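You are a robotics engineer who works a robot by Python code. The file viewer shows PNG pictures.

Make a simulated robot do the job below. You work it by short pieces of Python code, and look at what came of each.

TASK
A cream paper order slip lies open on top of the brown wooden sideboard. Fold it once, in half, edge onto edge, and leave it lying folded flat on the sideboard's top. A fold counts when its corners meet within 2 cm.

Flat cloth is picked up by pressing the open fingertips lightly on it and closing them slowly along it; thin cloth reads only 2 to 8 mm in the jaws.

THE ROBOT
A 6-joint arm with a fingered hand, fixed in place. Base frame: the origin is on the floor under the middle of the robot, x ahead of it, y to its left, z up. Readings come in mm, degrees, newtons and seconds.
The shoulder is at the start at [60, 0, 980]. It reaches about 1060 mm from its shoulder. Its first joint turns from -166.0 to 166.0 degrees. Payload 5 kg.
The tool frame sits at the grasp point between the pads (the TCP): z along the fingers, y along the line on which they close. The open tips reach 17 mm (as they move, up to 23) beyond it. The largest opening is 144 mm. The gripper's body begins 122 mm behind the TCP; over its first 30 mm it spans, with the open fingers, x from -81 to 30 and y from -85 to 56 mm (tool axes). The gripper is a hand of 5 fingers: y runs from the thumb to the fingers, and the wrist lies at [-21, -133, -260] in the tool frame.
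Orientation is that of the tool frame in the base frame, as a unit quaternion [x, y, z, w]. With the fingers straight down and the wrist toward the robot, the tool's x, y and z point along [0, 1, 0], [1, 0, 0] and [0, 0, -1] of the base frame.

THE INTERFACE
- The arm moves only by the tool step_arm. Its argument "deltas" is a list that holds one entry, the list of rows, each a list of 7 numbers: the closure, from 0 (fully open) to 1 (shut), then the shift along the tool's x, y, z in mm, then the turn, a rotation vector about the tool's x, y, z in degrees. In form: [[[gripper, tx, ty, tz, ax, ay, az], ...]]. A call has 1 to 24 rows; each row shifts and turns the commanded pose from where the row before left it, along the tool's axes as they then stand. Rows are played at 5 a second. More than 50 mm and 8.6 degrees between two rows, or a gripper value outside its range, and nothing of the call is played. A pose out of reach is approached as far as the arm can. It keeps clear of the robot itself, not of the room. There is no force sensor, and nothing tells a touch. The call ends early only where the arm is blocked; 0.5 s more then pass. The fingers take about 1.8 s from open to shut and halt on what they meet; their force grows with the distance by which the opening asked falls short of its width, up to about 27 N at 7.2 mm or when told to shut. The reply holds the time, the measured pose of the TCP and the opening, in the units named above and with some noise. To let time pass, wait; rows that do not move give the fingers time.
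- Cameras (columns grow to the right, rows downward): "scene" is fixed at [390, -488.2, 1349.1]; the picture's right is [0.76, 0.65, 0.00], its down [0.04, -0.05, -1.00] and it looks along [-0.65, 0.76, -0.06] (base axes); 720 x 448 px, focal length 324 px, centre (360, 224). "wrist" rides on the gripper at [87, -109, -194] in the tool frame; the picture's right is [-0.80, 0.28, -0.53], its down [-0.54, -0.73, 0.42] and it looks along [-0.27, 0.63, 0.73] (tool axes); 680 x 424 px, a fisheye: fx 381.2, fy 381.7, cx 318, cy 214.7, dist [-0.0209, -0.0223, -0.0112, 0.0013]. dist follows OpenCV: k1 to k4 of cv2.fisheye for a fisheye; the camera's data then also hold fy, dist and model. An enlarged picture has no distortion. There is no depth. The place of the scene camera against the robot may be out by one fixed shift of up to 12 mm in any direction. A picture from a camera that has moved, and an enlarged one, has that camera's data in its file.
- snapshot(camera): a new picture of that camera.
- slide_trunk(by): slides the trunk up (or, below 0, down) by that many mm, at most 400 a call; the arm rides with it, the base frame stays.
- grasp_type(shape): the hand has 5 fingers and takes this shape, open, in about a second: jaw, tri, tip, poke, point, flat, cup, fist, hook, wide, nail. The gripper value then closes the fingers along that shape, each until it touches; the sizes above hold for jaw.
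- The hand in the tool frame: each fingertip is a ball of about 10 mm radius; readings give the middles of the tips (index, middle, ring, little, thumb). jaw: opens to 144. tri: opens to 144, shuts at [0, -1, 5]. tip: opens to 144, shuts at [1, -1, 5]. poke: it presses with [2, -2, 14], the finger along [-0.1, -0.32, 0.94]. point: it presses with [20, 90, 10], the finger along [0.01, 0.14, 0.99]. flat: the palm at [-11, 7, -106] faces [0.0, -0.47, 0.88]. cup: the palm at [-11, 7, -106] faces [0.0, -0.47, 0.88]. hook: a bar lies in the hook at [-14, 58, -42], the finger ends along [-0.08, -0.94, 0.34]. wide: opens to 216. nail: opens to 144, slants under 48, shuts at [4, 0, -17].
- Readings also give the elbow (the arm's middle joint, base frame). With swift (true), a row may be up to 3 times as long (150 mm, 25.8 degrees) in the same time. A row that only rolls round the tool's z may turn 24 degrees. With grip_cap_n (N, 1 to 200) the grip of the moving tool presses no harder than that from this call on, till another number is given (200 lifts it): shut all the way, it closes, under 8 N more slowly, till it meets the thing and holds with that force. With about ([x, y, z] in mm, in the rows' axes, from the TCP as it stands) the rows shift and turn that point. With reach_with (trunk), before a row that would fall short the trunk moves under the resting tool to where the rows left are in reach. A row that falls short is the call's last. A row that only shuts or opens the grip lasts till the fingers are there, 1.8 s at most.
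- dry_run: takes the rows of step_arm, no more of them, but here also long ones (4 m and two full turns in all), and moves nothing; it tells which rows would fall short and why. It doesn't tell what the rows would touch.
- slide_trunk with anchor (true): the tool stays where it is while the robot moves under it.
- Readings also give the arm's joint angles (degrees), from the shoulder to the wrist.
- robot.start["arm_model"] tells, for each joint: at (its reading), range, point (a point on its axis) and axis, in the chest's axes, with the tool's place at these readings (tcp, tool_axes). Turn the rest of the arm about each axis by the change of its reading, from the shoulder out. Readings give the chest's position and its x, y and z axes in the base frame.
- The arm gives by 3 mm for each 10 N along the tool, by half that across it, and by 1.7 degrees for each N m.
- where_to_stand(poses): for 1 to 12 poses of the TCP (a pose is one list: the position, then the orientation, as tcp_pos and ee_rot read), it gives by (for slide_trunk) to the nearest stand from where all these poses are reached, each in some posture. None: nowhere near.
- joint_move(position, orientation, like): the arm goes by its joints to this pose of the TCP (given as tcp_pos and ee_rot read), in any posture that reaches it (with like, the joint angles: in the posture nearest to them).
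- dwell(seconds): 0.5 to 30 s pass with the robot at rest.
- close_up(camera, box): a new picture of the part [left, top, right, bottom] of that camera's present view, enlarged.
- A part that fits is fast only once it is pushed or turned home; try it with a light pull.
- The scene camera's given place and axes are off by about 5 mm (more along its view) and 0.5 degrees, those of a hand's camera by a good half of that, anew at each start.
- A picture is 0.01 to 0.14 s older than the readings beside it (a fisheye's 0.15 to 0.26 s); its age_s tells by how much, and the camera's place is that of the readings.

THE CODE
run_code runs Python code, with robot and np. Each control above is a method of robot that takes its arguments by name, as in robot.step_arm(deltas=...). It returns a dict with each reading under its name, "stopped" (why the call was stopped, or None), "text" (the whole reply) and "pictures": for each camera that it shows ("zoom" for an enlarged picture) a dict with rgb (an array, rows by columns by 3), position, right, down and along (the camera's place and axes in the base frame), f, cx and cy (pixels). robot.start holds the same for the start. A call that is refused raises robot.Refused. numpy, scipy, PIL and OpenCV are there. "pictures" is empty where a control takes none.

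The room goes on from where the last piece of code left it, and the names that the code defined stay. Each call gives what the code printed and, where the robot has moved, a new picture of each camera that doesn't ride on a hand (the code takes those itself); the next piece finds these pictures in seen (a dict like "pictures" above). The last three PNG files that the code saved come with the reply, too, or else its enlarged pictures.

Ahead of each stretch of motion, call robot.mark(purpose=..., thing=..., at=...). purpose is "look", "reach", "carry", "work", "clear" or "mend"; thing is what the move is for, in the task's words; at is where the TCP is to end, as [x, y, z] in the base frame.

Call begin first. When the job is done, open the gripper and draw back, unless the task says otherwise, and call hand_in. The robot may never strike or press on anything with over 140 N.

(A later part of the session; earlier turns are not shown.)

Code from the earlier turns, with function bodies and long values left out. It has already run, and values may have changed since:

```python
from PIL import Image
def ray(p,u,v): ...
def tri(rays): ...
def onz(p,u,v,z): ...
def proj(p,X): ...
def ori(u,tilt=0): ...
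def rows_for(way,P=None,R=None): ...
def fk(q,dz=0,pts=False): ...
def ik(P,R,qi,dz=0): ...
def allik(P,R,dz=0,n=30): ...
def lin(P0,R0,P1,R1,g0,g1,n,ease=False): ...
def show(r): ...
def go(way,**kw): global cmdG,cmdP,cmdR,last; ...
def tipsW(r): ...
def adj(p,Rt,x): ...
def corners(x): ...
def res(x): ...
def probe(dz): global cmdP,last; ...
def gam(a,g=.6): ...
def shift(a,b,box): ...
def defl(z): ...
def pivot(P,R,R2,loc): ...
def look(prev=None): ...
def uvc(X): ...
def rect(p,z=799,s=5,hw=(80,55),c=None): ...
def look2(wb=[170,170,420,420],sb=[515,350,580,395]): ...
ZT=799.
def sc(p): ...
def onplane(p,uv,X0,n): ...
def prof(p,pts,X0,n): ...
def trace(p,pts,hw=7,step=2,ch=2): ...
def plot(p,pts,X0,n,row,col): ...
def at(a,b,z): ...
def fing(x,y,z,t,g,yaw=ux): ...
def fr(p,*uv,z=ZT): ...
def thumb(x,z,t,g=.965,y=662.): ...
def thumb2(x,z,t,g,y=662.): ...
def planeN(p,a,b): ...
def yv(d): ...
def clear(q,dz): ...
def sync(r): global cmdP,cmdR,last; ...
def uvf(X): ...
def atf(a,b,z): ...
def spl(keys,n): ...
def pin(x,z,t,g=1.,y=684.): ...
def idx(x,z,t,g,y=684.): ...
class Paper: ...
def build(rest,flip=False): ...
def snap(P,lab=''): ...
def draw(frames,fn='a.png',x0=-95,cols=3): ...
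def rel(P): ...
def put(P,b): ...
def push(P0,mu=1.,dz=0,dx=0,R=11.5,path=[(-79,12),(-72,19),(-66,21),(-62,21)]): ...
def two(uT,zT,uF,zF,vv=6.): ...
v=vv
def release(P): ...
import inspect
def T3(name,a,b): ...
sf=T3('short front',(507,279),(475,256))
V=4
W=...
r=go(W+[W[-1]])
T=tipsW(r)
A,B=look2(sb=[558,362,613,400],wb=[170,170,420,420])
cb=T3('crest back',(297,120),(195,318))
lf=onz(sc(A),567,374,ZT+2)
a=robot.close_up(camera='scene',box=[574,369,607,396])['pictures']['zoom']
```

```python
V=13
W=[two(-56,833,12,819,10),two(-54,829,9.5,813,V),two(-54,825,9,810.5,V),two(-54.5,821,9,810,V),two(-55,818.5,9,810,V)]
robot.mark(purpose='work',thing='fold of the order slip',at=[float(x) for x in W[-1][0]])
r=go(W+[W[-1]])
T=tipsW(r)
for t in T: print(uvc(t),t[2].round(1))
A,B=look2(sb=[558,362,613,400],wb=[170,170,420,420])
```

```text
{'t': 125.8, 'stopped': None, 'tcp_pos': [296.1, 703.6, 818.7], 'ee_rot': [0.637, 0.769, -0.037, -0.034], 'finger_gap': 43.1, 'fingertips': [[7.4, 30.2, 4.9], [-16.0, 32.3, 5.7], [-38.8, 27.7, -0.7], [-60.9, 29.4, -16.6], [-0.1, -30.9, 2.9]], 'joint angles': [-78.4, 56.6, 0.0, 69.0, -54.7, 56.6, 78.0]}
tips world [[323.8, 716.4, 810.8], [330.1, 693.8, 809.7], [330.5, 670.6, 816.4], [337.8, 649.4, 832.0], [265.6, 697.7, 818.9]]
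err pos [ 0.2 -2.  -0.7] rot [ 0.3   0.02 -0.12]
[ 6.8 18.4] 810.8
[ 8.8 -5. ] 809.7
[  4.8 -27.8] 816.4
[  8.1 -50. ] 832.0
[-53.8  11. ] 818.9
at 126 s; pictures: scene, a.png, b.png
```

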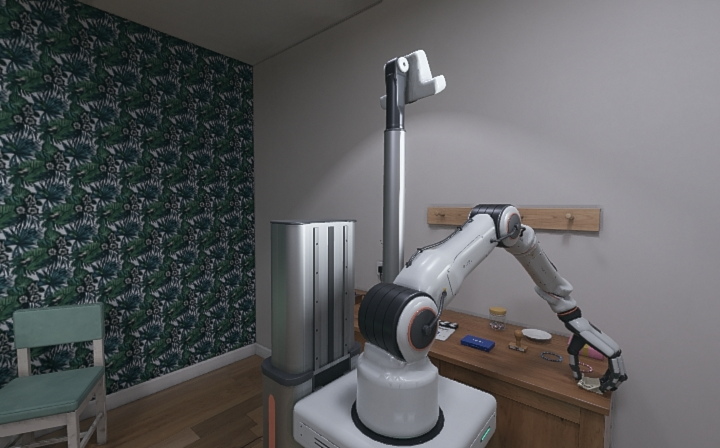

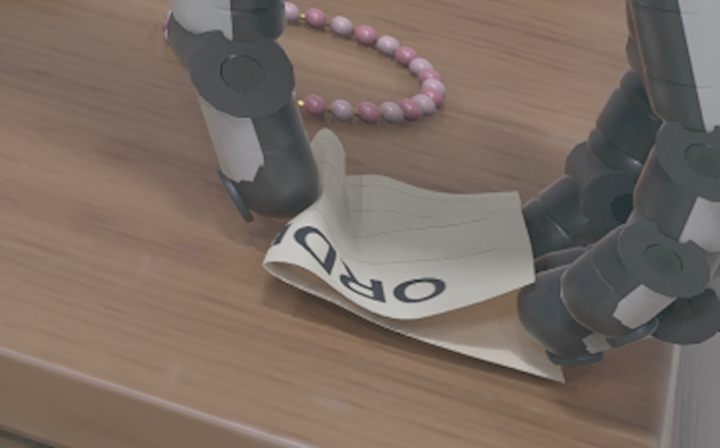

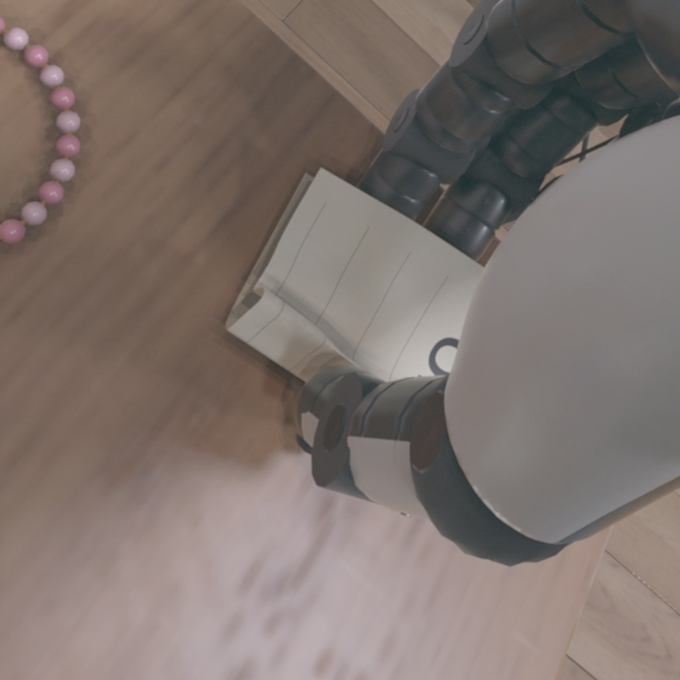

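```python
sbk=T3('short back',(517,193),(322,168))
cb=T3('crest back',(328,128),(262,285))
print('vertex back',uvc(onz(B,226,328,ZT+5)),'long back',uvc(onz(B,306,173,ZT+2)))
print('vertex mid',uvc(onz(B,300,380,ZT+4)))
print('front');prof(sc(A),[(535,283),(480,301),(440,316),(400,320),(360,303),(320,277),(290,262),(263,264),(275,280),(320,302),(400,334),(480,358),(564,382)],at(0,-30,0),v)
a=robot.close_up(camera='wrist',box=[240,250,330,340])['pictures']['zoom'];Image.fromarray(gam(a['rgb'])).save('c.png')
a=robot.close_up(camera='scene',box=[574,369,607,396])['pictures']['zoom'];Image.fromarray(gam(a['rgb'])).save('d.png')
```

```text
short back [ 1.  42.8] 14.6 [0.4 0.4]
crest back [-39.3  45.1] 20.6 [1.1 1.1]
vertex back [-47.1  44.7] long back [ 4.1 43.3]
vertex mid [-49.3  20.4]
front
   (535, 283) [ -4.9 -30. ] 25.1 s 0
   (480, 301) [-15.6 -30. ] 17.4 s 13.2
   (440, 316) [-23.5 -30. ] 11.3 s 23.2
   (400, 320) [-31.6 -30. ] 8.0 s 31.9
   (360, 303) [-39.9 -30. ] 10.0 s 40.4
   (320, 277) [-48.3 -30. ] 14.3 s 50.0
   (290, 262) [-54.7 -30. ] 16.4 s 56.6
   (263, 264) [-60.3 -30. ] 14.3 s 62.6
   (275, 280) [-57.7 -30. ] 10.9 s 67.0
   (320, 302) [-48.1 -30. ] 7.9 s 77.0
   (400, 334) [-31.4 -30. ] 4.4 s 94.0
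   (480, 358) [-15.1 -30. ] 3.0 s 110.4
   (564, 382) [  1.7 -30. ] 1.8 s 127.3
at 126 s; pictures: c.png, d.png
```

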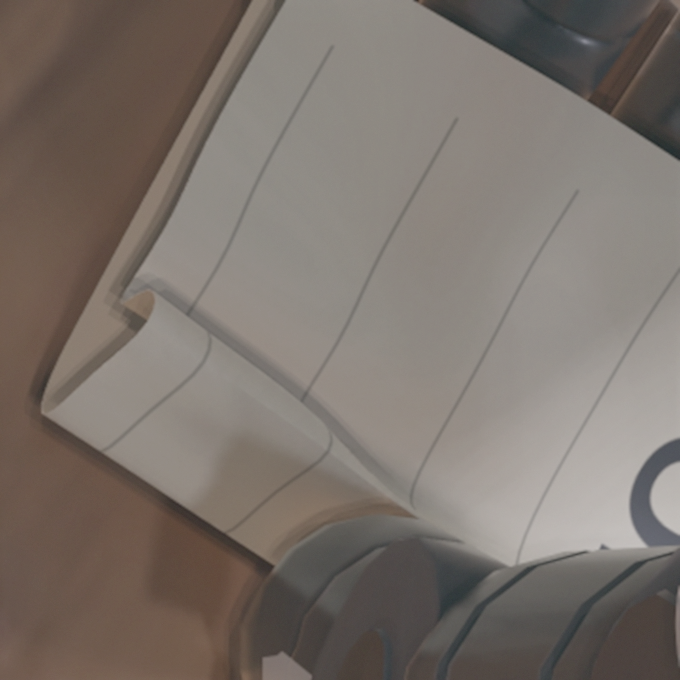

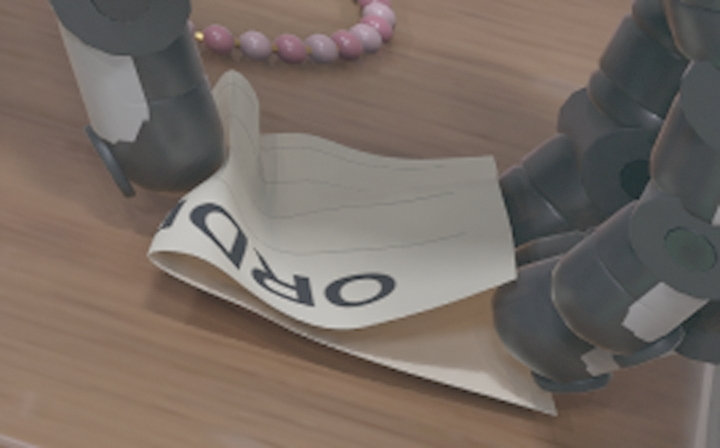

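```python
import copy,time,os
print(os.cpu_count())
# nodes 1..15
restB=[-3,-8,-12,30,-105,35,85,20,105,5,3,0,0,0,0]
restF=[0,0,-5,-25,-18,0,35,148,8,4,3,0,0,0,0]
t0=time.time();fr_=[];M={}
for k,rs in(('B',restB),('F',restF)):
    P_=Paper(rs,build(rs),ty=32);P_.run(n=6000);P_.p[:,0]+=3.5-P_.p[-1,0];M[k]=P_;fr_.append(snap(P_,k))
    print(k,P_.p.round(1).tolist())
Q=copy.deepcopy(M['B']);put(Q,[[-55,38],[9,30]]);Q.run([[-55,30],[8,11]],2000);Q.run([[-55,17],[8,11]],3000);fr_.append(snap(Q,'pressed'));release(Q);fr_.append(snap(Q,'rel'));M['B2']=Q
print(np.degrees(Q.rest).round(0),time.time()-t0)
draw(fr_,cols=2)
```

```text
2
B [[3.4, 2.8], [-4.5, 2.0], [-12.4, 1.5], [-20.3, 2.0], [-28.0, 4.0], [-35.5, 1.5], [-36.5, 9.4], [-42.1, 15.0], [-48.1, 9.9], [-51.9, 2.9], [-44.1, 1.2], [-36.2, 0.5], [-28.3, 0.5], [-20.3, 0.5], [-12.4, 0.5], [-4.4, 0.5], [3.5, 0.5]]
F [[-0.1, 14.6], [-7.4, 11.3], [-14.6, 7.9], [-21.7, 4.5], [-29.1, 1.5], [-37.0, 1.5], [-44.6, 3.8], [-52.3, 6.0], [-59.8, 3.4], [-52.0, 1.6], [-44.1, 0.8], [-36.2, 0.5], [-28.3, 0.5], [-20.3, 0.5], [-12.4, 0.5], [-4.4, 0.5], [3.5, 0.5]]
[  -3.   -8.  -12.   30. -105.   35.   85.   20.  105.    5.    3.    0.
    0.    0.    0.] 4.10210919380188
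at 126 s; pictures: a.png
```

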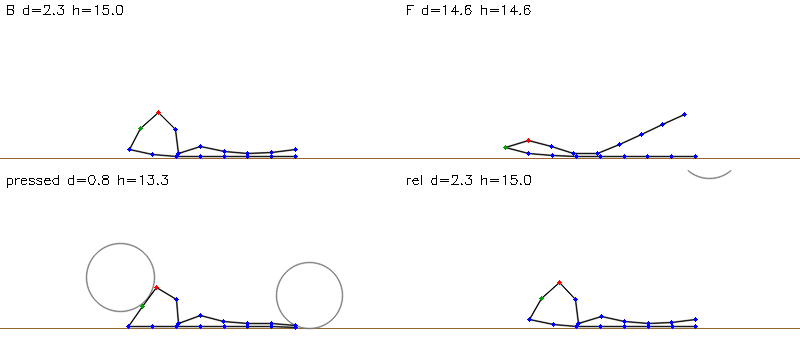

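```python
restB=[-2,-16,-12,25,-97,68,74,12,70,3,2,0,0,0,0]
restF=[0,-3,-8,-28,-20,0,33,146,8,4,3,0,0,0,0]
t0=time.time();fr_=[];M={}
for k,rs in(('B',restB),('F',restF)):
    P_=Paper(rs,build(rs),ty=32);P_.run(n=6000);P_.p[:,0]+=3.5-P_.p[-1,0];M[k]=P_;fr_.append(snap(P_,k))
Q=copy.deepcopy(M['B']);put(Q,[[-59,38],[9,30]]);Q.run([[-58,28],[8,11]],2000);Q.run([[-54,16],[8,11]],3000);fr_.append(snap(Q,'pressed'));release(Q);fr_.append(snap(Q,'rel'));M['B2']=Q
print(np.degrees(Q.rest).round(0))
def seq(P0,steps,lab,every=True):
    Q=copy.deepcopy(P0);put(Q,steps[0]);out=[]
    for s in steps[1:]:
        n=int(max(1200,130*np.abs(np.array(s)-Q.balls).max()));Q.run(s,n)
        if every:out.append(snap(Q,lab))
    if not every:out.append(snap(Q,lab))
    release(Q);out.append(snap(Q,lab+' rel'));print(lab,np.degrees(Q.rest).round(0).astype(int).tolist(),out[-1][3]);return Q,out
for k in('B2','F'):
    Q,o=seq(M[k],[[[-32,45],[-3,40]],[[-30,18],[-3,12.8]],[[-45,17],[-3,12.8]],[[-57,16],[-3,12.8]],[[-57,13.5],[-3,12.8]],[[-57,13.5],[-9,12.8]],[[-57,13.5],[-15,12.8]]],k);fr_+=o
print(time.time()-t0)
draw(fr_,cols=3)
```

```text
[ -2. -16. -12.  25. 190.  86.  69.  27. 100.   3.   2.   0.   0.   0.
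   0.]
B2 [-2, -16, -12, 25, 190, 86, 69, 34, 100, 3, 2, 0, 0, 0, 0] B2 rel d=15.1 h=13.0
F [0, -3, -8, -28, -20, 0, 33, 146, 8, 4, 3, 0, 0, 0, 0] F rel d=18.3 h=18.0
13.11034107208252
at 126 s; pictures: a.png
```

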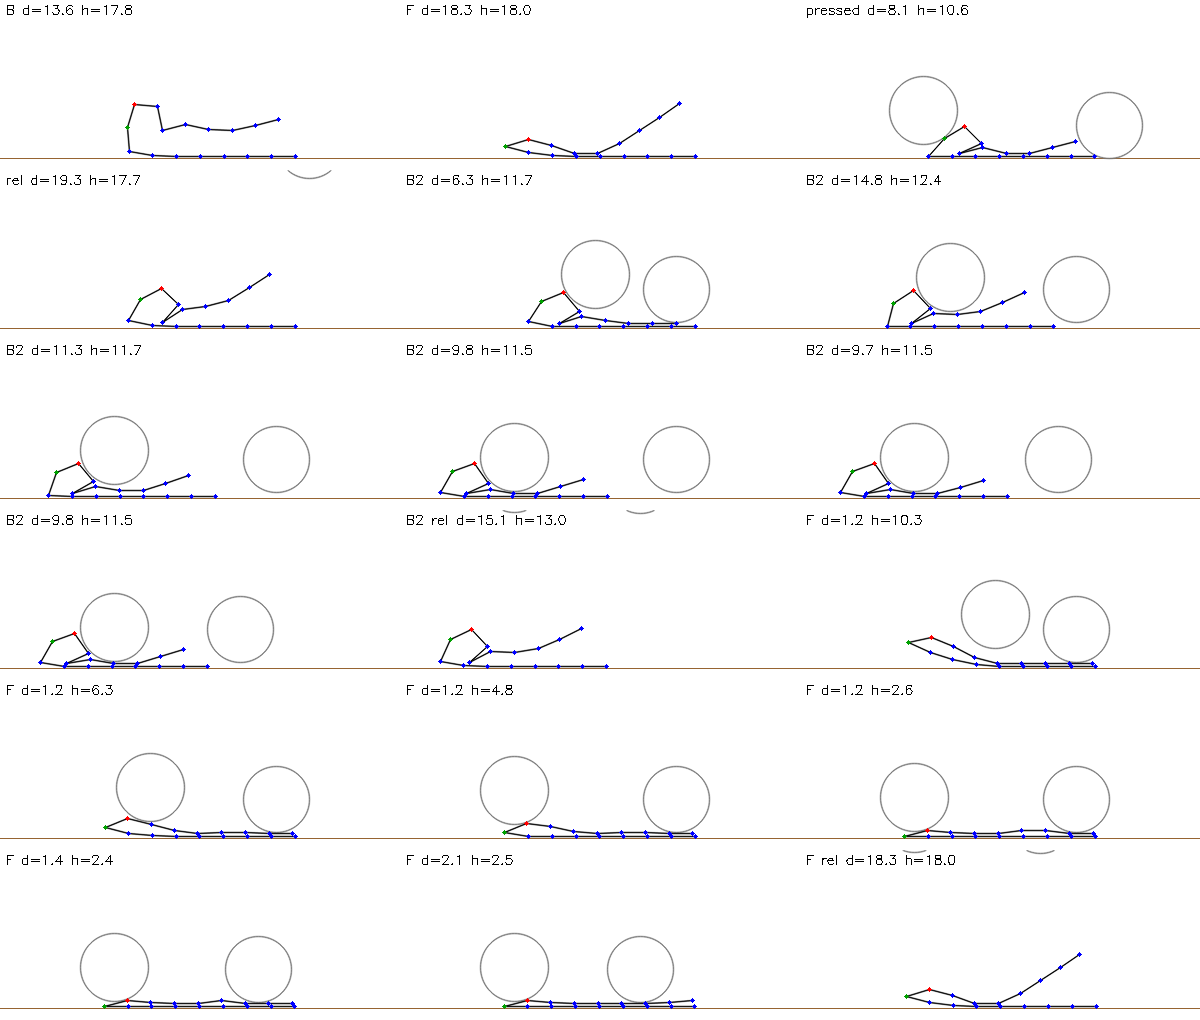

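```python
src=inspect.getsource(Paper.run)
import textwrap
src=textwrap.dedent(src).replace("th=(a[1:]-a[:-1]+2.4)%(2*np.pi)-2.4","th=s.rest+(a[1:]-a[:-1]-s.rest+np.pi)%(2*np.pi)-np.pi")
ns={'np':np};exec(src,ns);Paper.run=ns['run']
fr_=[]
Q=copy.deepcopy(M['B']);put(Q,[[-59,38],[9,30]]);Q.run([[-58,28],[8,11]],2000);Q.run([[-56,18],[8,11]],3000);fr_.append(snap(Q,'pressed'));release(Q);fr_.append(snap(Q,'rel'));M['B2']=Q
print(np.degrees(Q.rest).round(0))
zp=11.7
for k in('B2','F'):
    Q,o=seq(M[k],[[[-30,45],[-4,40]],[[-28,18],[-4,zp]],[[-43,17],[-4,zp]],[[-57,16],[-4,zp]],[[-57,12.3],[-4,zp]],[[-57,12.3],[-10,zp]],[[-57,12.3],[-16,zp]]],k);fr_+=o
draw(fr_,cols=3)
```

```text
[ -2. -16. -12.  25. -97.  68.  74.  15.  72.   3.   2.   0.   0.   0.
   0.]
B2 [-3, -69, 93, 25, -34, 4, 141, 61, 34, 3, 2, 0, 0, 0, 0] B2 rel d=18.3 h=10.8
F [0, -32, 114, -38, -20, 7, 19, 146, 8, -8, 3, -10, 0, 0, 0] F rel d=9.4 h=14.0
at 126 s; pictures: a.png
```

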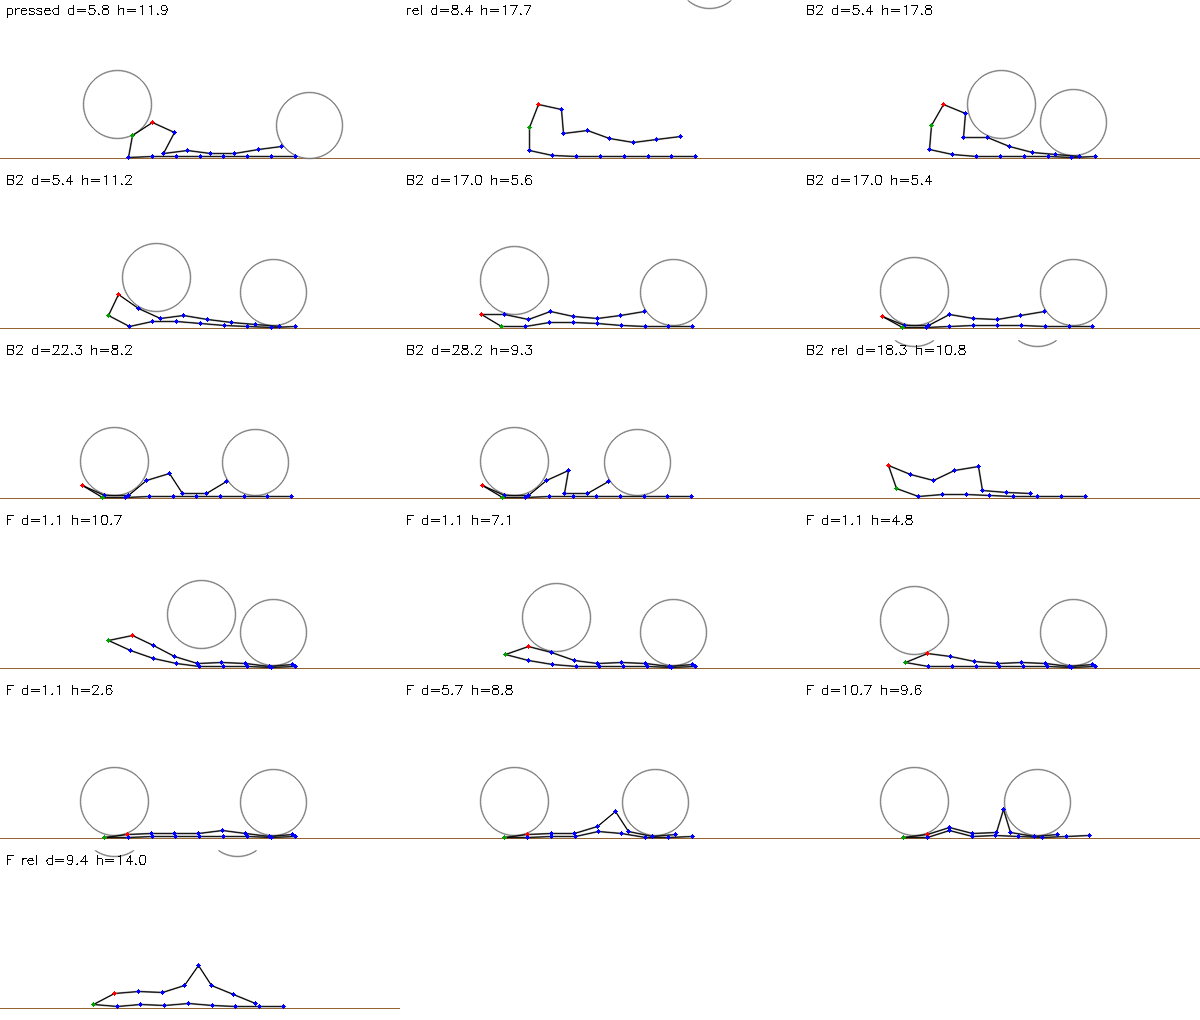

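```python
def mk(rs,ty=32):
    P_=Paper(rs,build(rs),ty=ty);P_.run(n=5000);P_.p[:,0]+=3.5-P_.p[-1,0];return P_
M['B3']=mk([-2,-16,-12,25,-115,68,78,12,85,3,2,0,0,0,0])
M['M']=mk([-2,-10,-12,-5,-70,35,60,30,112,3,2,0,0,0,0])
fr_=[];t0=time.time();S={}
for k in('B','B3','M','F'):
    uf=-10
    Q=copy.deepcopy(M[k]);fr_.append(snap(Q,k));put(Q,[[-32,48],[uf,38]])
    for s in [[[-32,24],[uf,zp]],[[-42,18],[uf,zp]],[[-56,15.5],[uf,zp]],[[-56,12.3],[uf,zp]]]:
        Q.run(s,int(max(1200,130*np.abs(np.array(s)-Q.balls).max())))
        if s[0][0]>-35:fr_.append(snap(Q,k))
    fr_.append(snap(Q,k));S[k]=copy.deepcopy(Q)
    for d in(0,3,5,8):
        Q=copy.deepcopy(S[k])
        if d:Q.run([[-56,12.3],[uf-d,zp]],250*d)
        release(Q);o=snap(Q,f'{k} arch {d}');print(o[3],np.degrees(Q.rest).round(0).astype(int).tolist())
        if d in(0,5):fr_.append(o)
print(time.time()-t0)
draw(fr_,cols=5)
```

```text
B arch 0 d=13.9 h=10.3 [-2, -16, -12, 25, -30, 11, 141, 48, 25, 3, 2, 0, 0, 0, 0]
B arch 3 d=13.8 h=10.3 [-2, -16, -12, 25, -30, 11, 141, 50, 25, 3, 2, 0, 0, 0, 0]
B arch 5 d=13.5 h=10.4 [-2, -16, -12, 25, -30, 11, 139, 55, 25, 3, 0, 0, 0, 0, 0]
B arch 8 d=13.5 h=9.4 [-2, -16, -10, 25, -30, 11, 140, 57, 25, 3, -20, 0, 0, 0, 0]
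B3 arch 0 d=14.3 h=9.4 [-2, -16, -12, 25, -31, 12, 141, 44, 19, 3, 2, 0, 0, 0, 0]
B3 arch 3 d=14.4 h=8.8 [-2, -16, -12, 25, -30, 12, 141, 50, 19, 3, -12, 0, 0, 0, 0]
B3 arch 5 d=16.4 h=9.8 [-2, -16, -10, 25, -30, 12, 141, 51, 19, 3, -35, 1, 0, 0, 0]
B3 arch 8 d=13.9 h=6.9 [-2, -16, 4, 25, -30, 12, 142, 48, 19, 10, -41, 1, 0, 0, 0]
M arch 0 d=8.2 h=8.5 [-2, -10, -12, -5, -33, 35, 16, 141, 34, 3, 2, 0, 0, 0, 0]
M arch 3 d=8.0 h=8.3 [-2, -10, -12, -5, -33, 35, 16, 141, 38, -21, 4, 0, 0, 0, 0]
M arch 5 d=7.8 h=8.2 [-2, -10, -12, -5, -33, 35, 6, 141, 38, -34, 4, 0, 0, 0, 0]
M arch 8 d=5.9 h=8.3 [-2, -10, -12, -5, -33, 60, -8, 141, 38, -66, 17, 0, 0, 0, 0]
F arch 0 d=18.3 h=18.0 [0, -3, -8, -28, -20, 0, 33, 146, 8, 4, 3, 0, 0, 0, 0]
F arch 3 d=3.7 h=6.3 [0, -3, 20, -28, -20, 11, 15, 146, 8, 4, 3, 0, 0, 0, 0]
F arch 5 d=1.9 h=5.9 [0, -4, 34, -28, -20, 29, 7, 146, 8, 4, 3, 0, 0, 0, 0]
F arch 8 d=4.6 h=10.5 [0, -13, 67, -28, -20, 37, 2, 146, 8, 4, 3, 0, 0, 0, 0]
33.81511688232422
at 126 s; pictures: a.png
```

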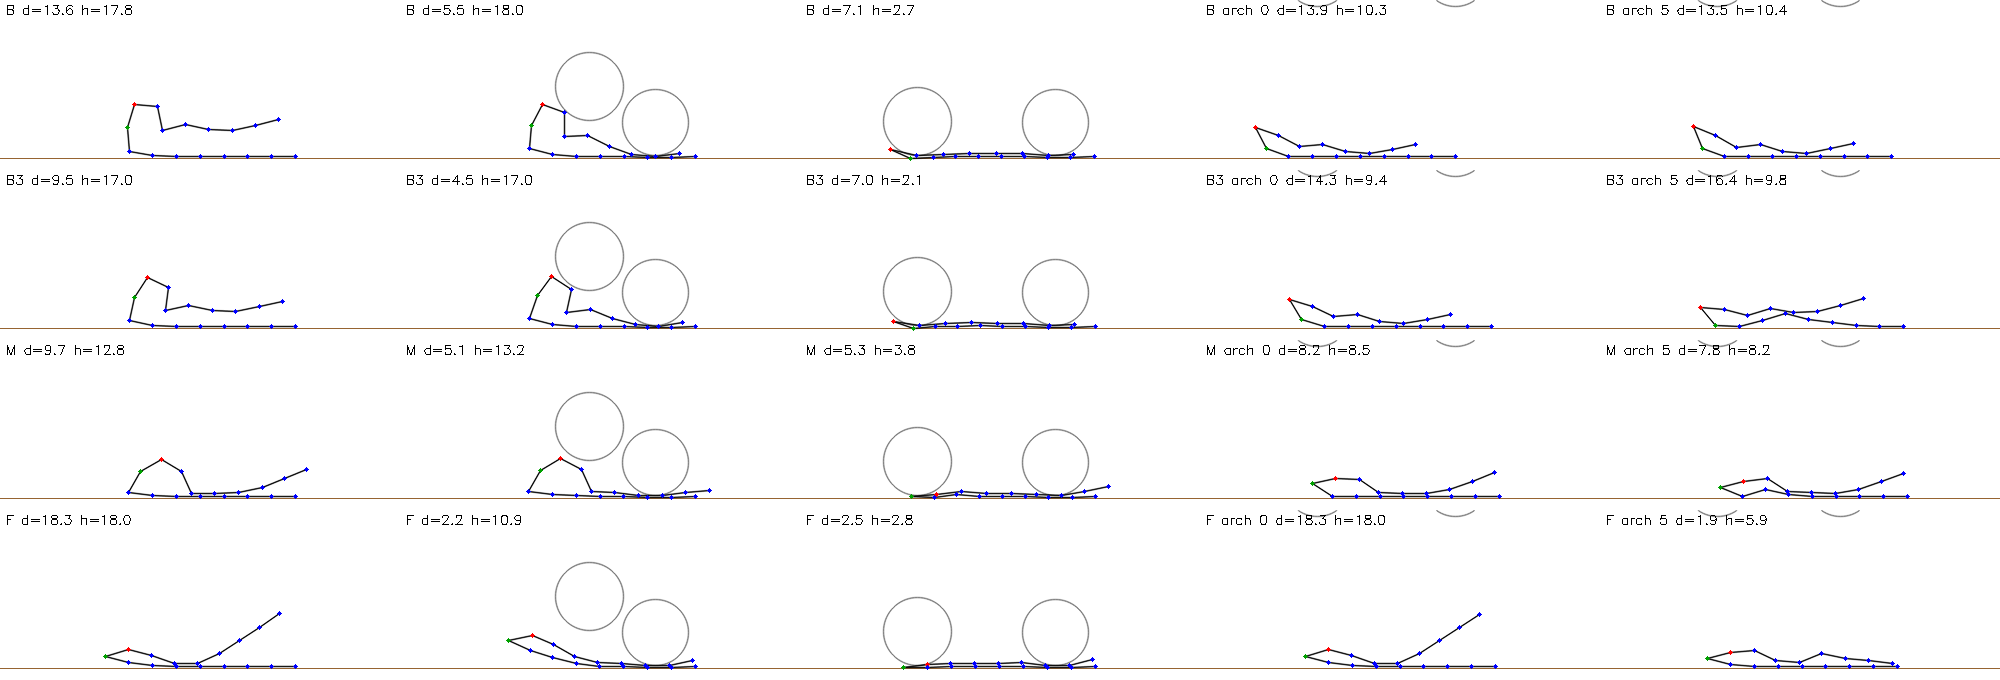

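```python
paths={'P1':[(-46,33),(-46,24),(-50,17),(-54,14),(-55,12.3)],
'P2':[(-40,32),(-44,22),(-50,16),(-53,12.3)],
'P3':[(-44,33),(-49,24),(-54,17),(-56,12.3)],
'P4':[(-48,33),(-49,24),(-51,17),(-53,12.3)],
'P5':[(-38,30),(-42,21),(-47,15),(-49,12.3)]}
fr_=[];t0=time.time()
for k in('B','B3','M'):
    Q0=copy.deepcopy(M[k]);put(Q0,[[-42,58],[uf,38]]);Q0.run([[-42,40],[uf,zp]],3000)
    for pn,pa in paths.items():
        Q=copy.deepcopy(Q0)
        for s in pa:
            s=[list(s),[uf,zp]];Q.run(s,int(max(700,130*np.abs(np.array(s)-Q.balls).max())))
        fr_.append(snap(Q,k+pn));release(Q);o=snap(Q,k+pn);print(o[3],np.degrees(Q.rest).round(0).astype(int).tolist())
print(time.time()-t0)
draw(fr_,cols=5)
```

```text
BP1 d=9.5 h=8.8 [-2, -16, -12, 40, -96, 64, 11, 142, 34, 3, 2, 0, 0, 0, 0]
BP2 d=5.9 h=9.4 [-2, -16, -12, 25, -29, -8, 74, 112, 24, 3, 2, 0, 0, 0, 0]
BP3 d=5.4 h=7.7 [-2, -16, -12, 43, -74, 32, 22, 142, 30, 3, 2, 0, 0, 0, 0]
BP4 d=12.4 h=12.4 [-2, -16, -12, 49, -95, 49, -25, 142, 39, 3, 2, 0, 0, 0, 0]
BP5 d=6.0 h=9.9 [-2, -16, -12, 25, -34, -7, 74, 109, 29, 3, 2, 0, 0, 0, 0]
B3P1 d=10.9 h=10.6 [-2, -16, -12, 25, -90, 73, -17, 142, 35, 3, 2, 0, 0, 0, 0]
B3P2 d=9.0 h=9.1 [-2, -16, -12, 35, -75, 35, 24, 142, 32, 3, 2, 0, 0, 0, 0]
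B3P3 d=12.6 h=12.0 [-2, -16, -12, 25, -91, 68, 6, 142, 32, 3, 2, 0, 0, 0, 0]
B3P4 d=16.9 h=16.1 [-2, -16, -12, 46, -107, 78, -29, 142, 36, 3, 2, -26, 0, 0, 0]
B3P5 d=6.7 h=8.0 [-2, -16, -12, 37, -65, 20, 34, 142, 32, 3, 2, 0, 0, 0, 0]
MP1 d=5.7 h=7.6 [-2, -10, -12, -5, -20, 44, -25, 135, 65, -15, -11, 8, 0, 0, 0]
MP2 d=8.6 h=9.0 [-2, -10, -12, -5, -33, 35, 10, 142, 37, 3, 2, 0, 0, 0, 0]
MP3 d=9.5 h=13.1 [-2, -10, -12, -5, -70, 35, 60, 16, 112, 3, 2, 0, 0, 0, 0]
MP4 d=10.5 h=11.2 [-2, -10, -12, -5, -70, 55, 47, -13, 134, 3, 2, 0, 0, 0, 0]
MP5 d=8.8 h=9.3 [-2, -10, -12, -5, -32, 35, 0, 141, 57, 3, 2, 0, 0, 0, 0]
44.2625675201416
at 126 s; pictures: a.png
```

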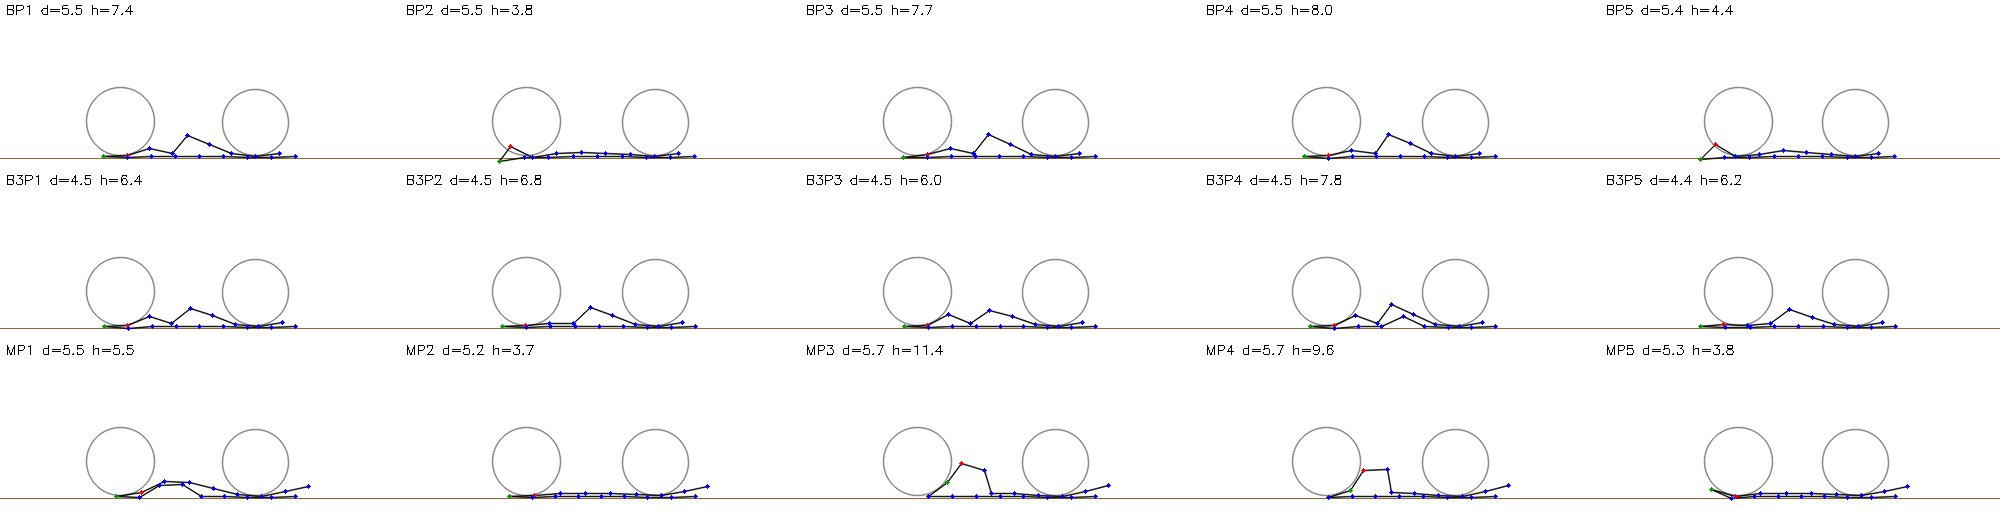

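```python
V=27
W=[two(-55.5,823,10,813,13),two(-56,830,15,819,13),two(-55,843,16,831,13),two(-50,855,12,843,16),two(-41,858,-1,847,22),two(-35,856,-9,846,V)]
rows=rows_for(W);print(np.round(rows,1))
print(robot.dry_run(deltas=[rows])['text'][:600])
```

```text
[[  0.7   0.   -0.   -3.8   1.2   0.   -0. ]
 [  0.6  -0.    1.5  -6.7   0.3   0.    0. ]
 [  0.6   0.   -0.5 -12.5   0.8  -0.    0. ]
 [  0.7   3.   -1.1 -12.    1.1   0.    0. ]
 [  0.9   6.   -2.3  -3.1   3.5   0.   -0. ]
 [  0.9   5.   -0.3   1.7   4.3   0.    0. ]]
every row is in reach
fingertips at the last pose, as now bent (base frame): [[319.0, 732.0, 843.0], [326.0, 708.0, 842.0], [327.0, 685.0, 848.0], [338.0, 665.0, 864.0], [264.0, 713.0, 861.0]]
at 126 s; pictures: scene
```

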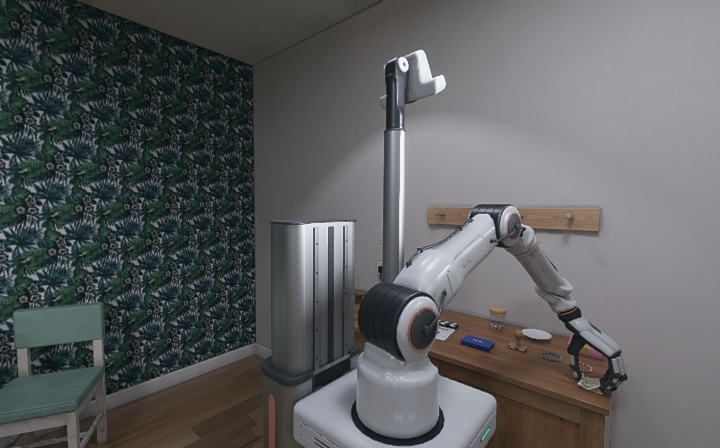

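```python
robot.mark(purpose='reach',thing='open edges of the order slip',at=[float(x) for x in W[-1][0]])
r=go(W+[W[-1]]*2)
T=tipsW(r)
for t in T: print(uvc(t),t[2].round(1))
A,B=look2(sb=[558,362,613,400],wb=[170,170,420,420])
```

```text
{'t': 127.8, 'stopped': None, 'tcp_pos': [294.4, 717.1, 855.1], 'ee_rot': [0.628, 0.765, -0.112, -0.094], 'finger_gap': 10.6, 'fingertips': [[8.4, 14.0, 5.5], [-16.1, 14.2, 5.6], [-38.8, 13.8, 0.5], [-60.6, 16.8, -17.4], [0.1, -16.9, 4.2]], 'joint angles': [-74.7, 58.6, 0.0, 57.5, -39.8, 65.9, 56.7]}
tips world [[304.3, 727.7, 845.8], [309.3, 703.7, 845.6], [314.8, 681.6, 850.5], [326.9, 661.7, 866.7], [277.3, 713.8, 856.0]]
err pos [-0.7 -2.6 -0.9] rot [ 0.2  -0.08  0.37]
[-10.1  33.1] 845.8
[-9.8  8.6] 845.6
[ -8.5 -14.1] 850.5
[ -0.4 -35.9] 866.7
[-39.3  24.6] 856.0
at 128 s; pictures: scene, a.png, b.png
```

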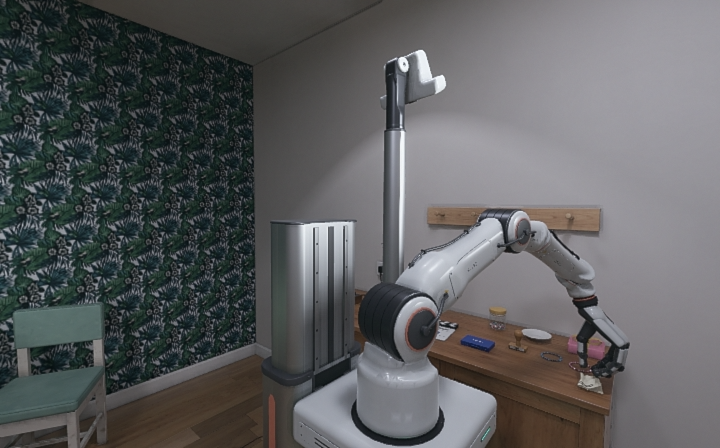

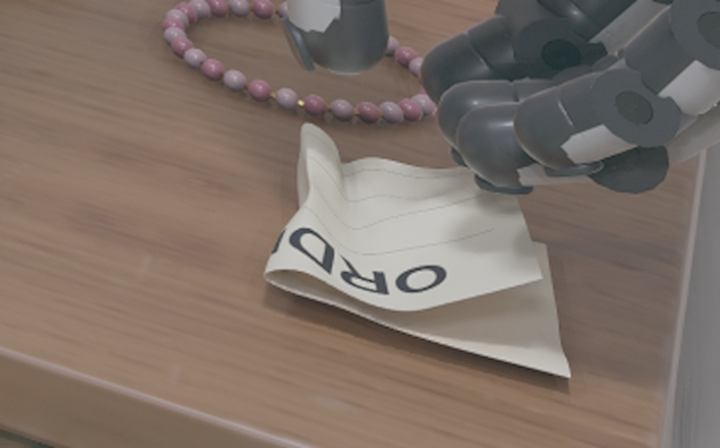

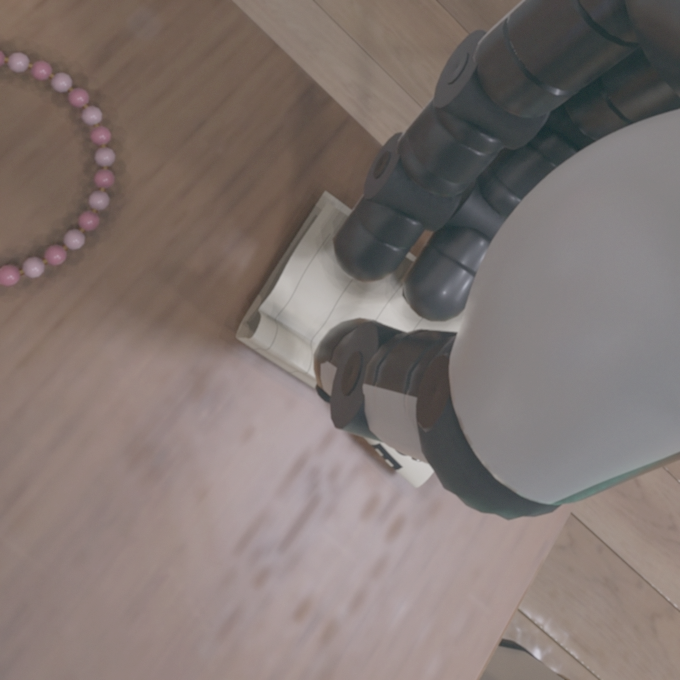

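```python
print('long back',uvc(onz(B,324,191,ZT+2.5)),'vertex',uvc(onz(B,236,336,ZT+5)))
lb=T3('long back',(546,243),(324,191));vf=T3('vertex front',(265,274),(417,487));cb=T3('crest',(307,123),(253,335))
paths={'Q1':[[(-42,45),(-9,35)],[(-44,21.5),(-9,zp)],[(-50,16),(-9,zp)],[(-53,12.3),(-9,zp)]],
'Q2':[[(-39,45),(-9,35)],[(-41,21.5),(-9,zp)],[(-48,16),(-9,zp)],[(-53,12.3),(-9,zp)]],
'Q3':[[(-37,43),(-9,35)],[(-39,20),(-9,zp)],[(-47,16),(-9,zp)],[(-52,12.3),(-9,zp)]]}
fr_=[];t0=time.time()
for k in('B','B3','M'):
    for pn,pa in paths.items():
        Q=copy.deepcopy(M[k]);put(Q,pa[0])
        for i,s in enumerate(pa[1:]):
            Q.run(s,int(max(700,130*np.abs(np.array(s)-Q.balls).max())))
            if i==0:fr_.append(snap(Q,k+pn))
        fr_.append(snap(Q,k+pn));release(Q);o=snap(Q,k+pn);print(o[3],np.degrees(Q.rest).round(0).astype(int).tolist())
print(time.time()-t0)
draw(fr_,cols=6)
```

```text
long back [ 6.1 42.8] vertex [-47.3  45.6]
long back [ 6.7 42.8] 2.6 [0.6 0.6]
vertex front [-59.9 -27.1] 10.5 [0.4 0.4]
crest [-45.6  45. ] 20.3 [0.6 0.6]
BQ1 d=6.2 h=9.4 [-2, -16, -12, 25, -39, -6, 67, 112, 25, 3, 2, 0, 0, 0, 0]
BQ2 d=13.2 h=10.8 [-2, -16, -12, 25, -31, -11, 141, 68, 23, 3, 2, 0, 0, 0, 0]
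BQ3 d=12.6 h=11.4 [-2, -16, -12, 25, -36, -10, 137, 69, 27, 3, 2, 0, 0, 0, 0]
B3Q1 d=11.5 h=11.7 [-2, -16, -12, 38, -80, 37, -4, 142, 38, 3, 2, 0, 0, 0, 0]
B3Q2 d=7.2 h=7.7 [-2, -16, -12, 38, -66, 19, 29, 142, 32, 3, 2, 0, 0, 0, 0]
B3Q3 d=2.7 h=8.2 [-2, -16, -12, 40, -32, 1, 41, 123, 29, 3, 2, 0, 0, 0, 0]
MQ1 d=8.5 h=8.9 [-2, -10, -12, -5, -33, 35, 4, 142, 37, 3, 2, 0, 0, 0, 0]
MQ2 d=8.6 h=9.0 [-2, -10, -12, -5, -33, 35, 11, 142, 37, 3, 2, 0, 0, 0, 0]
MQ3 d=8.5 h=8.9 [-2, -10, -12, -5, -33, 36, 13, 142, 38, 3, 2, 0, 0, 0, 0]
20.641014099121094
at 128 s; pictures: none, as the robot has not moved
```

```python
W=[two(-39,848,-8,838,V),two(-41,839,-8,828.5,V),two(-41.5,832,-8,821,V),two(-42,827,-8,815,V),two(-43,822.5,-8,810,V)]
robot.mark(purpose='work',thing='fold of the order slip',at=[float(x) for x in W[-1][0]])
r=go(W+[W[-1]])
T=tipsW(r)
for t in T: print(uvc(t),t[2].round(1))
A,B=look2(sb=[558,362,613,400],wb=[170,170,420,420])
```

```text
{'t': 129.2, 'stopped': None, 'tcp_pos': [291.7, 716.6, 820.3], 'ee_rot': [0.631, 0.762, -0.11, -0.093], 'finger_gap': 17.6, 'fingertips': [[7.8, 17.9, 5.5], [-15.4, 17.7, 5.0], [-39.4, 19.1, 0.1], [-60.6, 21.3, -16.8], [0.2, -19.9, 4.4]], 'joint angles': [-75.1, 61.3, 0.0, 57.4, -39.9, 63.4, 59.5]}
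tips world [[305.6, 727.2, 809.9], [309.8, 704.4, 810.4], [317.0, 681.3, 814.6], [327.7, 661.7, 830.2], [271.7, 713.0, 821.8]]
err pos [ 0.1 -2.4 -1. ] rot [ 0.16  0.03 -0.11]
[-9.  32.4] 809.9
[-9.1  9.2] 810.4
[ -6.4 -14.8] 814.6
[  0.5 -36.1] 830.2
[-44.9  24.9] 821.8
at 129 s; pictures: scene, a.png, b.png
```

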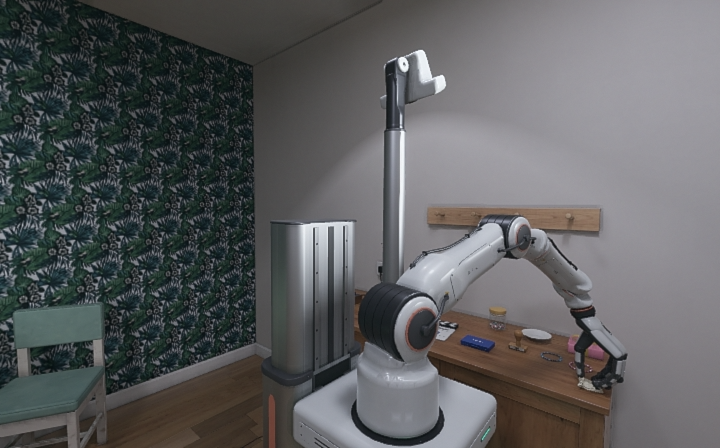

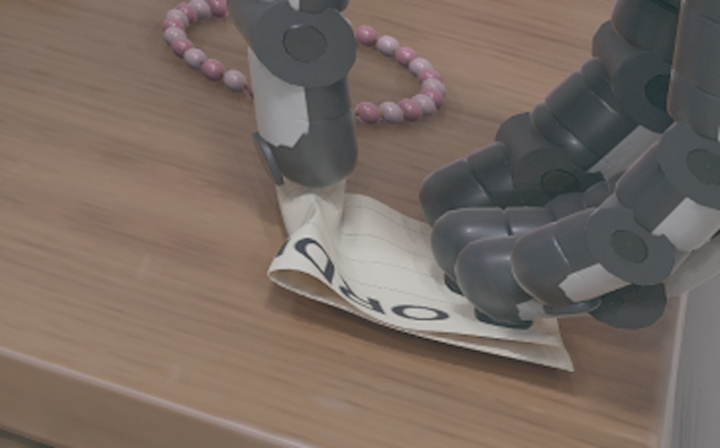

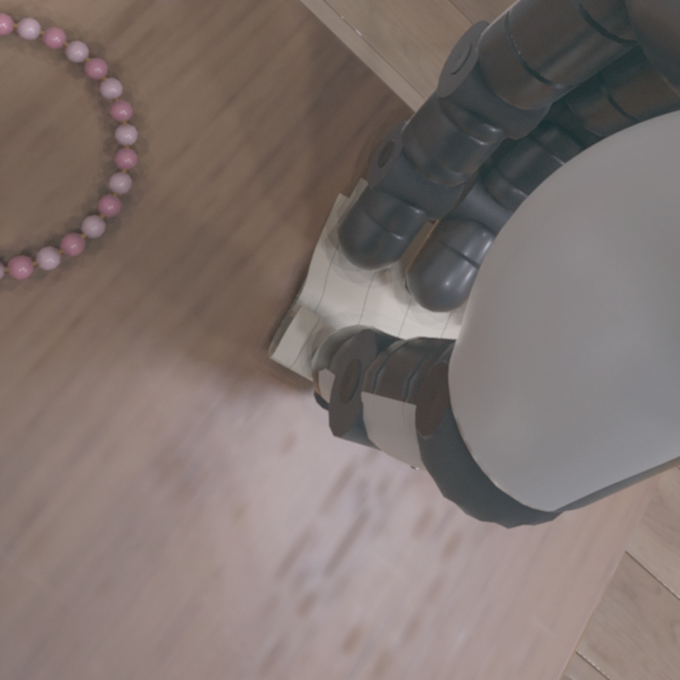

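```python
print('short back',uvc(onz(B,339,194,ZT+3)),'long back',uvc(onz(B,360,178,ZT+2)),'vertex',uvc(onz(B,268,353,ZT+10)),'valley',uvc(onz(B,298,300,ZT+10)))
print('scene',uvc(onplane(sc(A),(278,190),at(0,44,0),v)),onplane(sc(A),(278,190),at(0,44,0),v)[2]-ZT)
a=robot.close_up(camera='wrist',box=[255,250,335,330])['pictures']['zoom'];Image.fromarray(gam(a['rgb'])).save('c.png')
a=robot.close_up(camera='scene',box=[574,369,607,396])['pictures']['zoom'];Image.fromarray(gam(a['rgb'])).save('d.png')
```

```text
short back [-3.9 45.6] long back [ 3.9 42. ] vertex [-52.7  44.4] valley [-37.   43.8]
scene [-50.9  44. ] 0.7560192038935156
at 129 s; pictures: c.png, d.png
```

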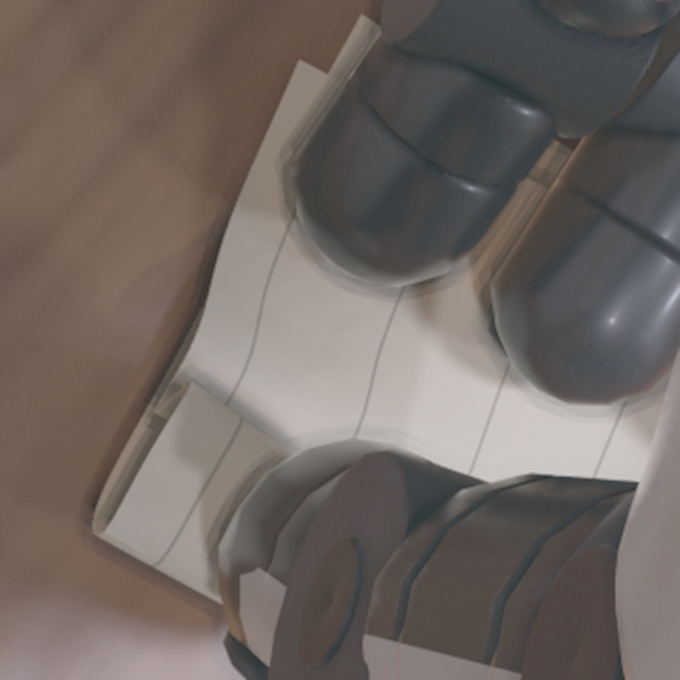

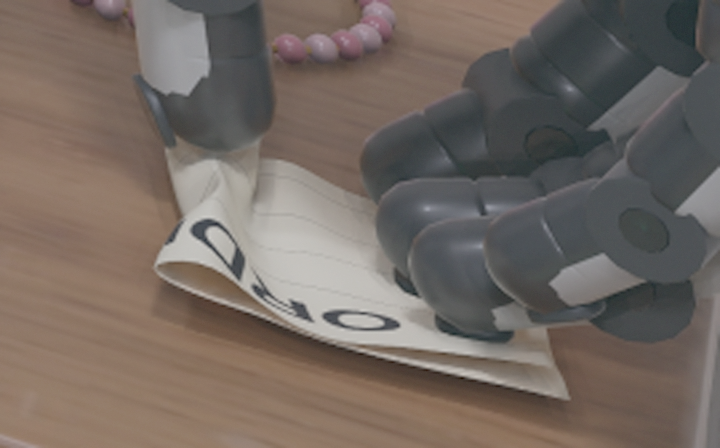

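```python
W=[two(-45.5,821,-8.3,810,V),two(-48,819,-8.6,810,V),two(-50,817,-9,810,V)]
r=go(W+[W[-1]])
T=tipsW(r)
for t in T: print(uvc(t),t[2].round(1))
A,B=look2(sb=[558,362,613,400],wb=[170,170,420,420])
a=robot.close_up(camera='wrist',box=[240,240,340,340])['pictures']['zoom'];Image.fromarray(gam(a['rgb'])).save('c.png')
```

```text
{'t': 130.4, 'stopped': None, 'tcp_pos': [286.1, 716.6, 820.7], 'ee_rot': [0.636, 0.77, -0.044, -0.04], 'finger_gap': 21.8, 'fingertips': [[7.9, 20.6, 5.9], [-15.6, 21.0, 4.2], [-39.0, 21.5, 0.2], [-61.2, 23.7, -16.7], [0.4, -22.8, 3.5]], 'joint angles': [-79.0, 58.6, 0.0, 65.0, -52.9, 58.9, 75.2]}
tips world [[304.0, 728.1, 812.4], [309.0, 705.2, 814.0], [314.4, 682.3, 817.7], [322.7, 661.2, 834.1], [263.4, 712.6, 819.9]]
err pos [-0.8 -1.5  2. ] rot [ 0.34 -0.06  0.04]
[-10.4  33.6] 812.4
[-9.8 10.1] 814.0
[ -8.8 -13.3] 817.7
[ -4.6 -35.6] 834.1
[-53.2  26.1] 819.9
at 130 s; pictures: scene, a.png, b.png, c.png
```

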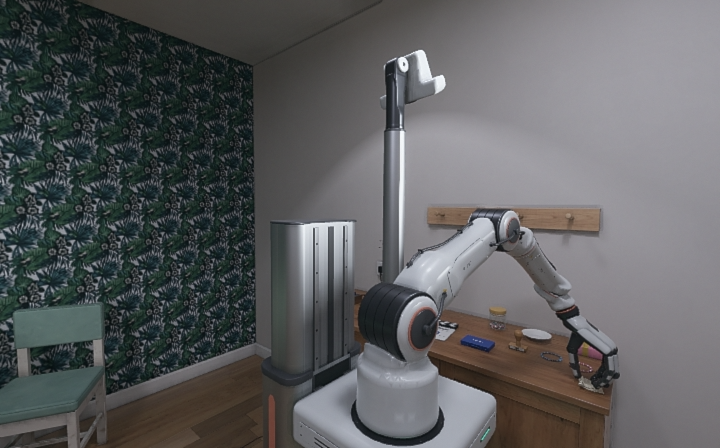

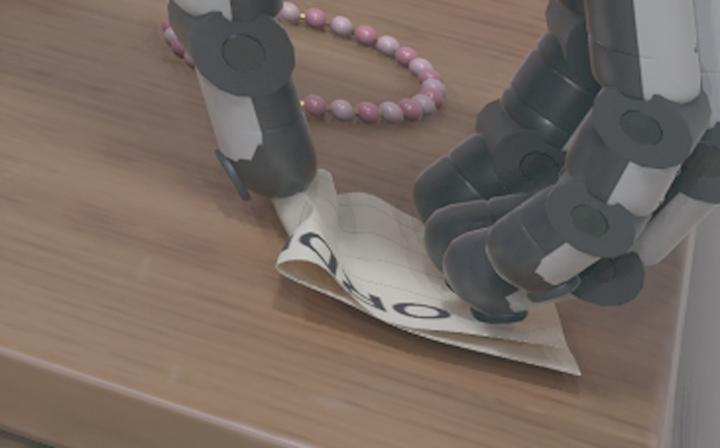

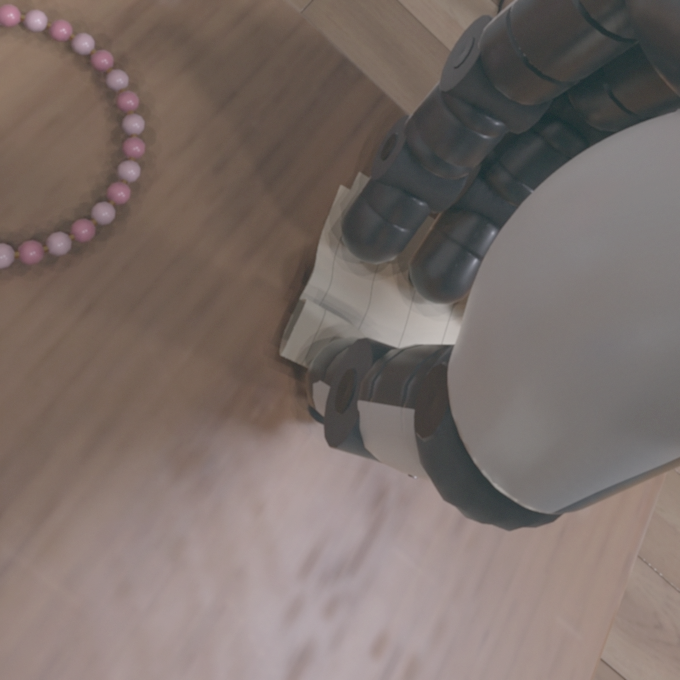

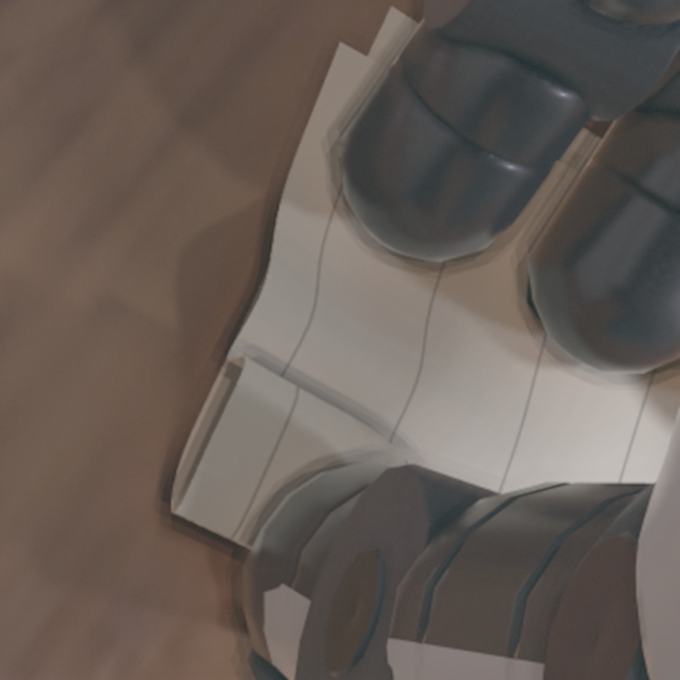

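```python
vb=onz(B,279,354,ZT+7);print(uvc(vb));T3('crest6',(325,170),(303,301))
W=[two(-49.5,815,-9,809.5,V),two(-49.5,813,-9,809.5,V)]
r=go(W+[W[-1]])
T=tipsW(r)
for t in T: print(uvc(t),t[2].round(1))
A,B=look2(sb=[558,362,613,400],wb=[170,170,420,420])
a=robot.close_up(camera='wrist',box=[240,240,340,340])['pictures']['zoom'];Image.fromarray(gam(a['rgb'])).save('c.png')
```

```text
[-55.1  44.6]
crest6 [-40.4  45.2] 8.6 [0.1 0.1]
{'t': 131.6, 'stopped': None, 'tcp_pos': [285.9, 717.9, 818.2], 'ee_rot': [0.637, 0.77, -0.015, -0.014], 'finger_gap': 18.0, 'fingertips': [[7.2, 17.9, 6.0], [-16.2, 19.4, 4.6], [-38.4, 13.6, -0.3], [-60.0, 17.2, -17.2], [-0.2, -20.9, 3.6]], 'joint angles': [-80.7, 58.4, 0.0, 67.0, -59.5, 58.7, 81.8]}
tips world [[301.9, 728.3, 811.5], [307.8, 705.6, 812.8], [306.5, 682.7, 817.8], [314.7, 662.3, 834.5], [265.3, 713.8, 815.5]]
err pos [-0.8 -0.2  1.7] rot [ 0.1   0.25 -0.03]
[-12.4  34.2] 811.5
[-10.9  10.8] 812.8
[-16.5 -11.4] 817.8
[-12.2 -33.1] 834.5
[-51.1  26.8] 815.5
at 132 s; pictures: scene, a.png, b.png, c.png
```

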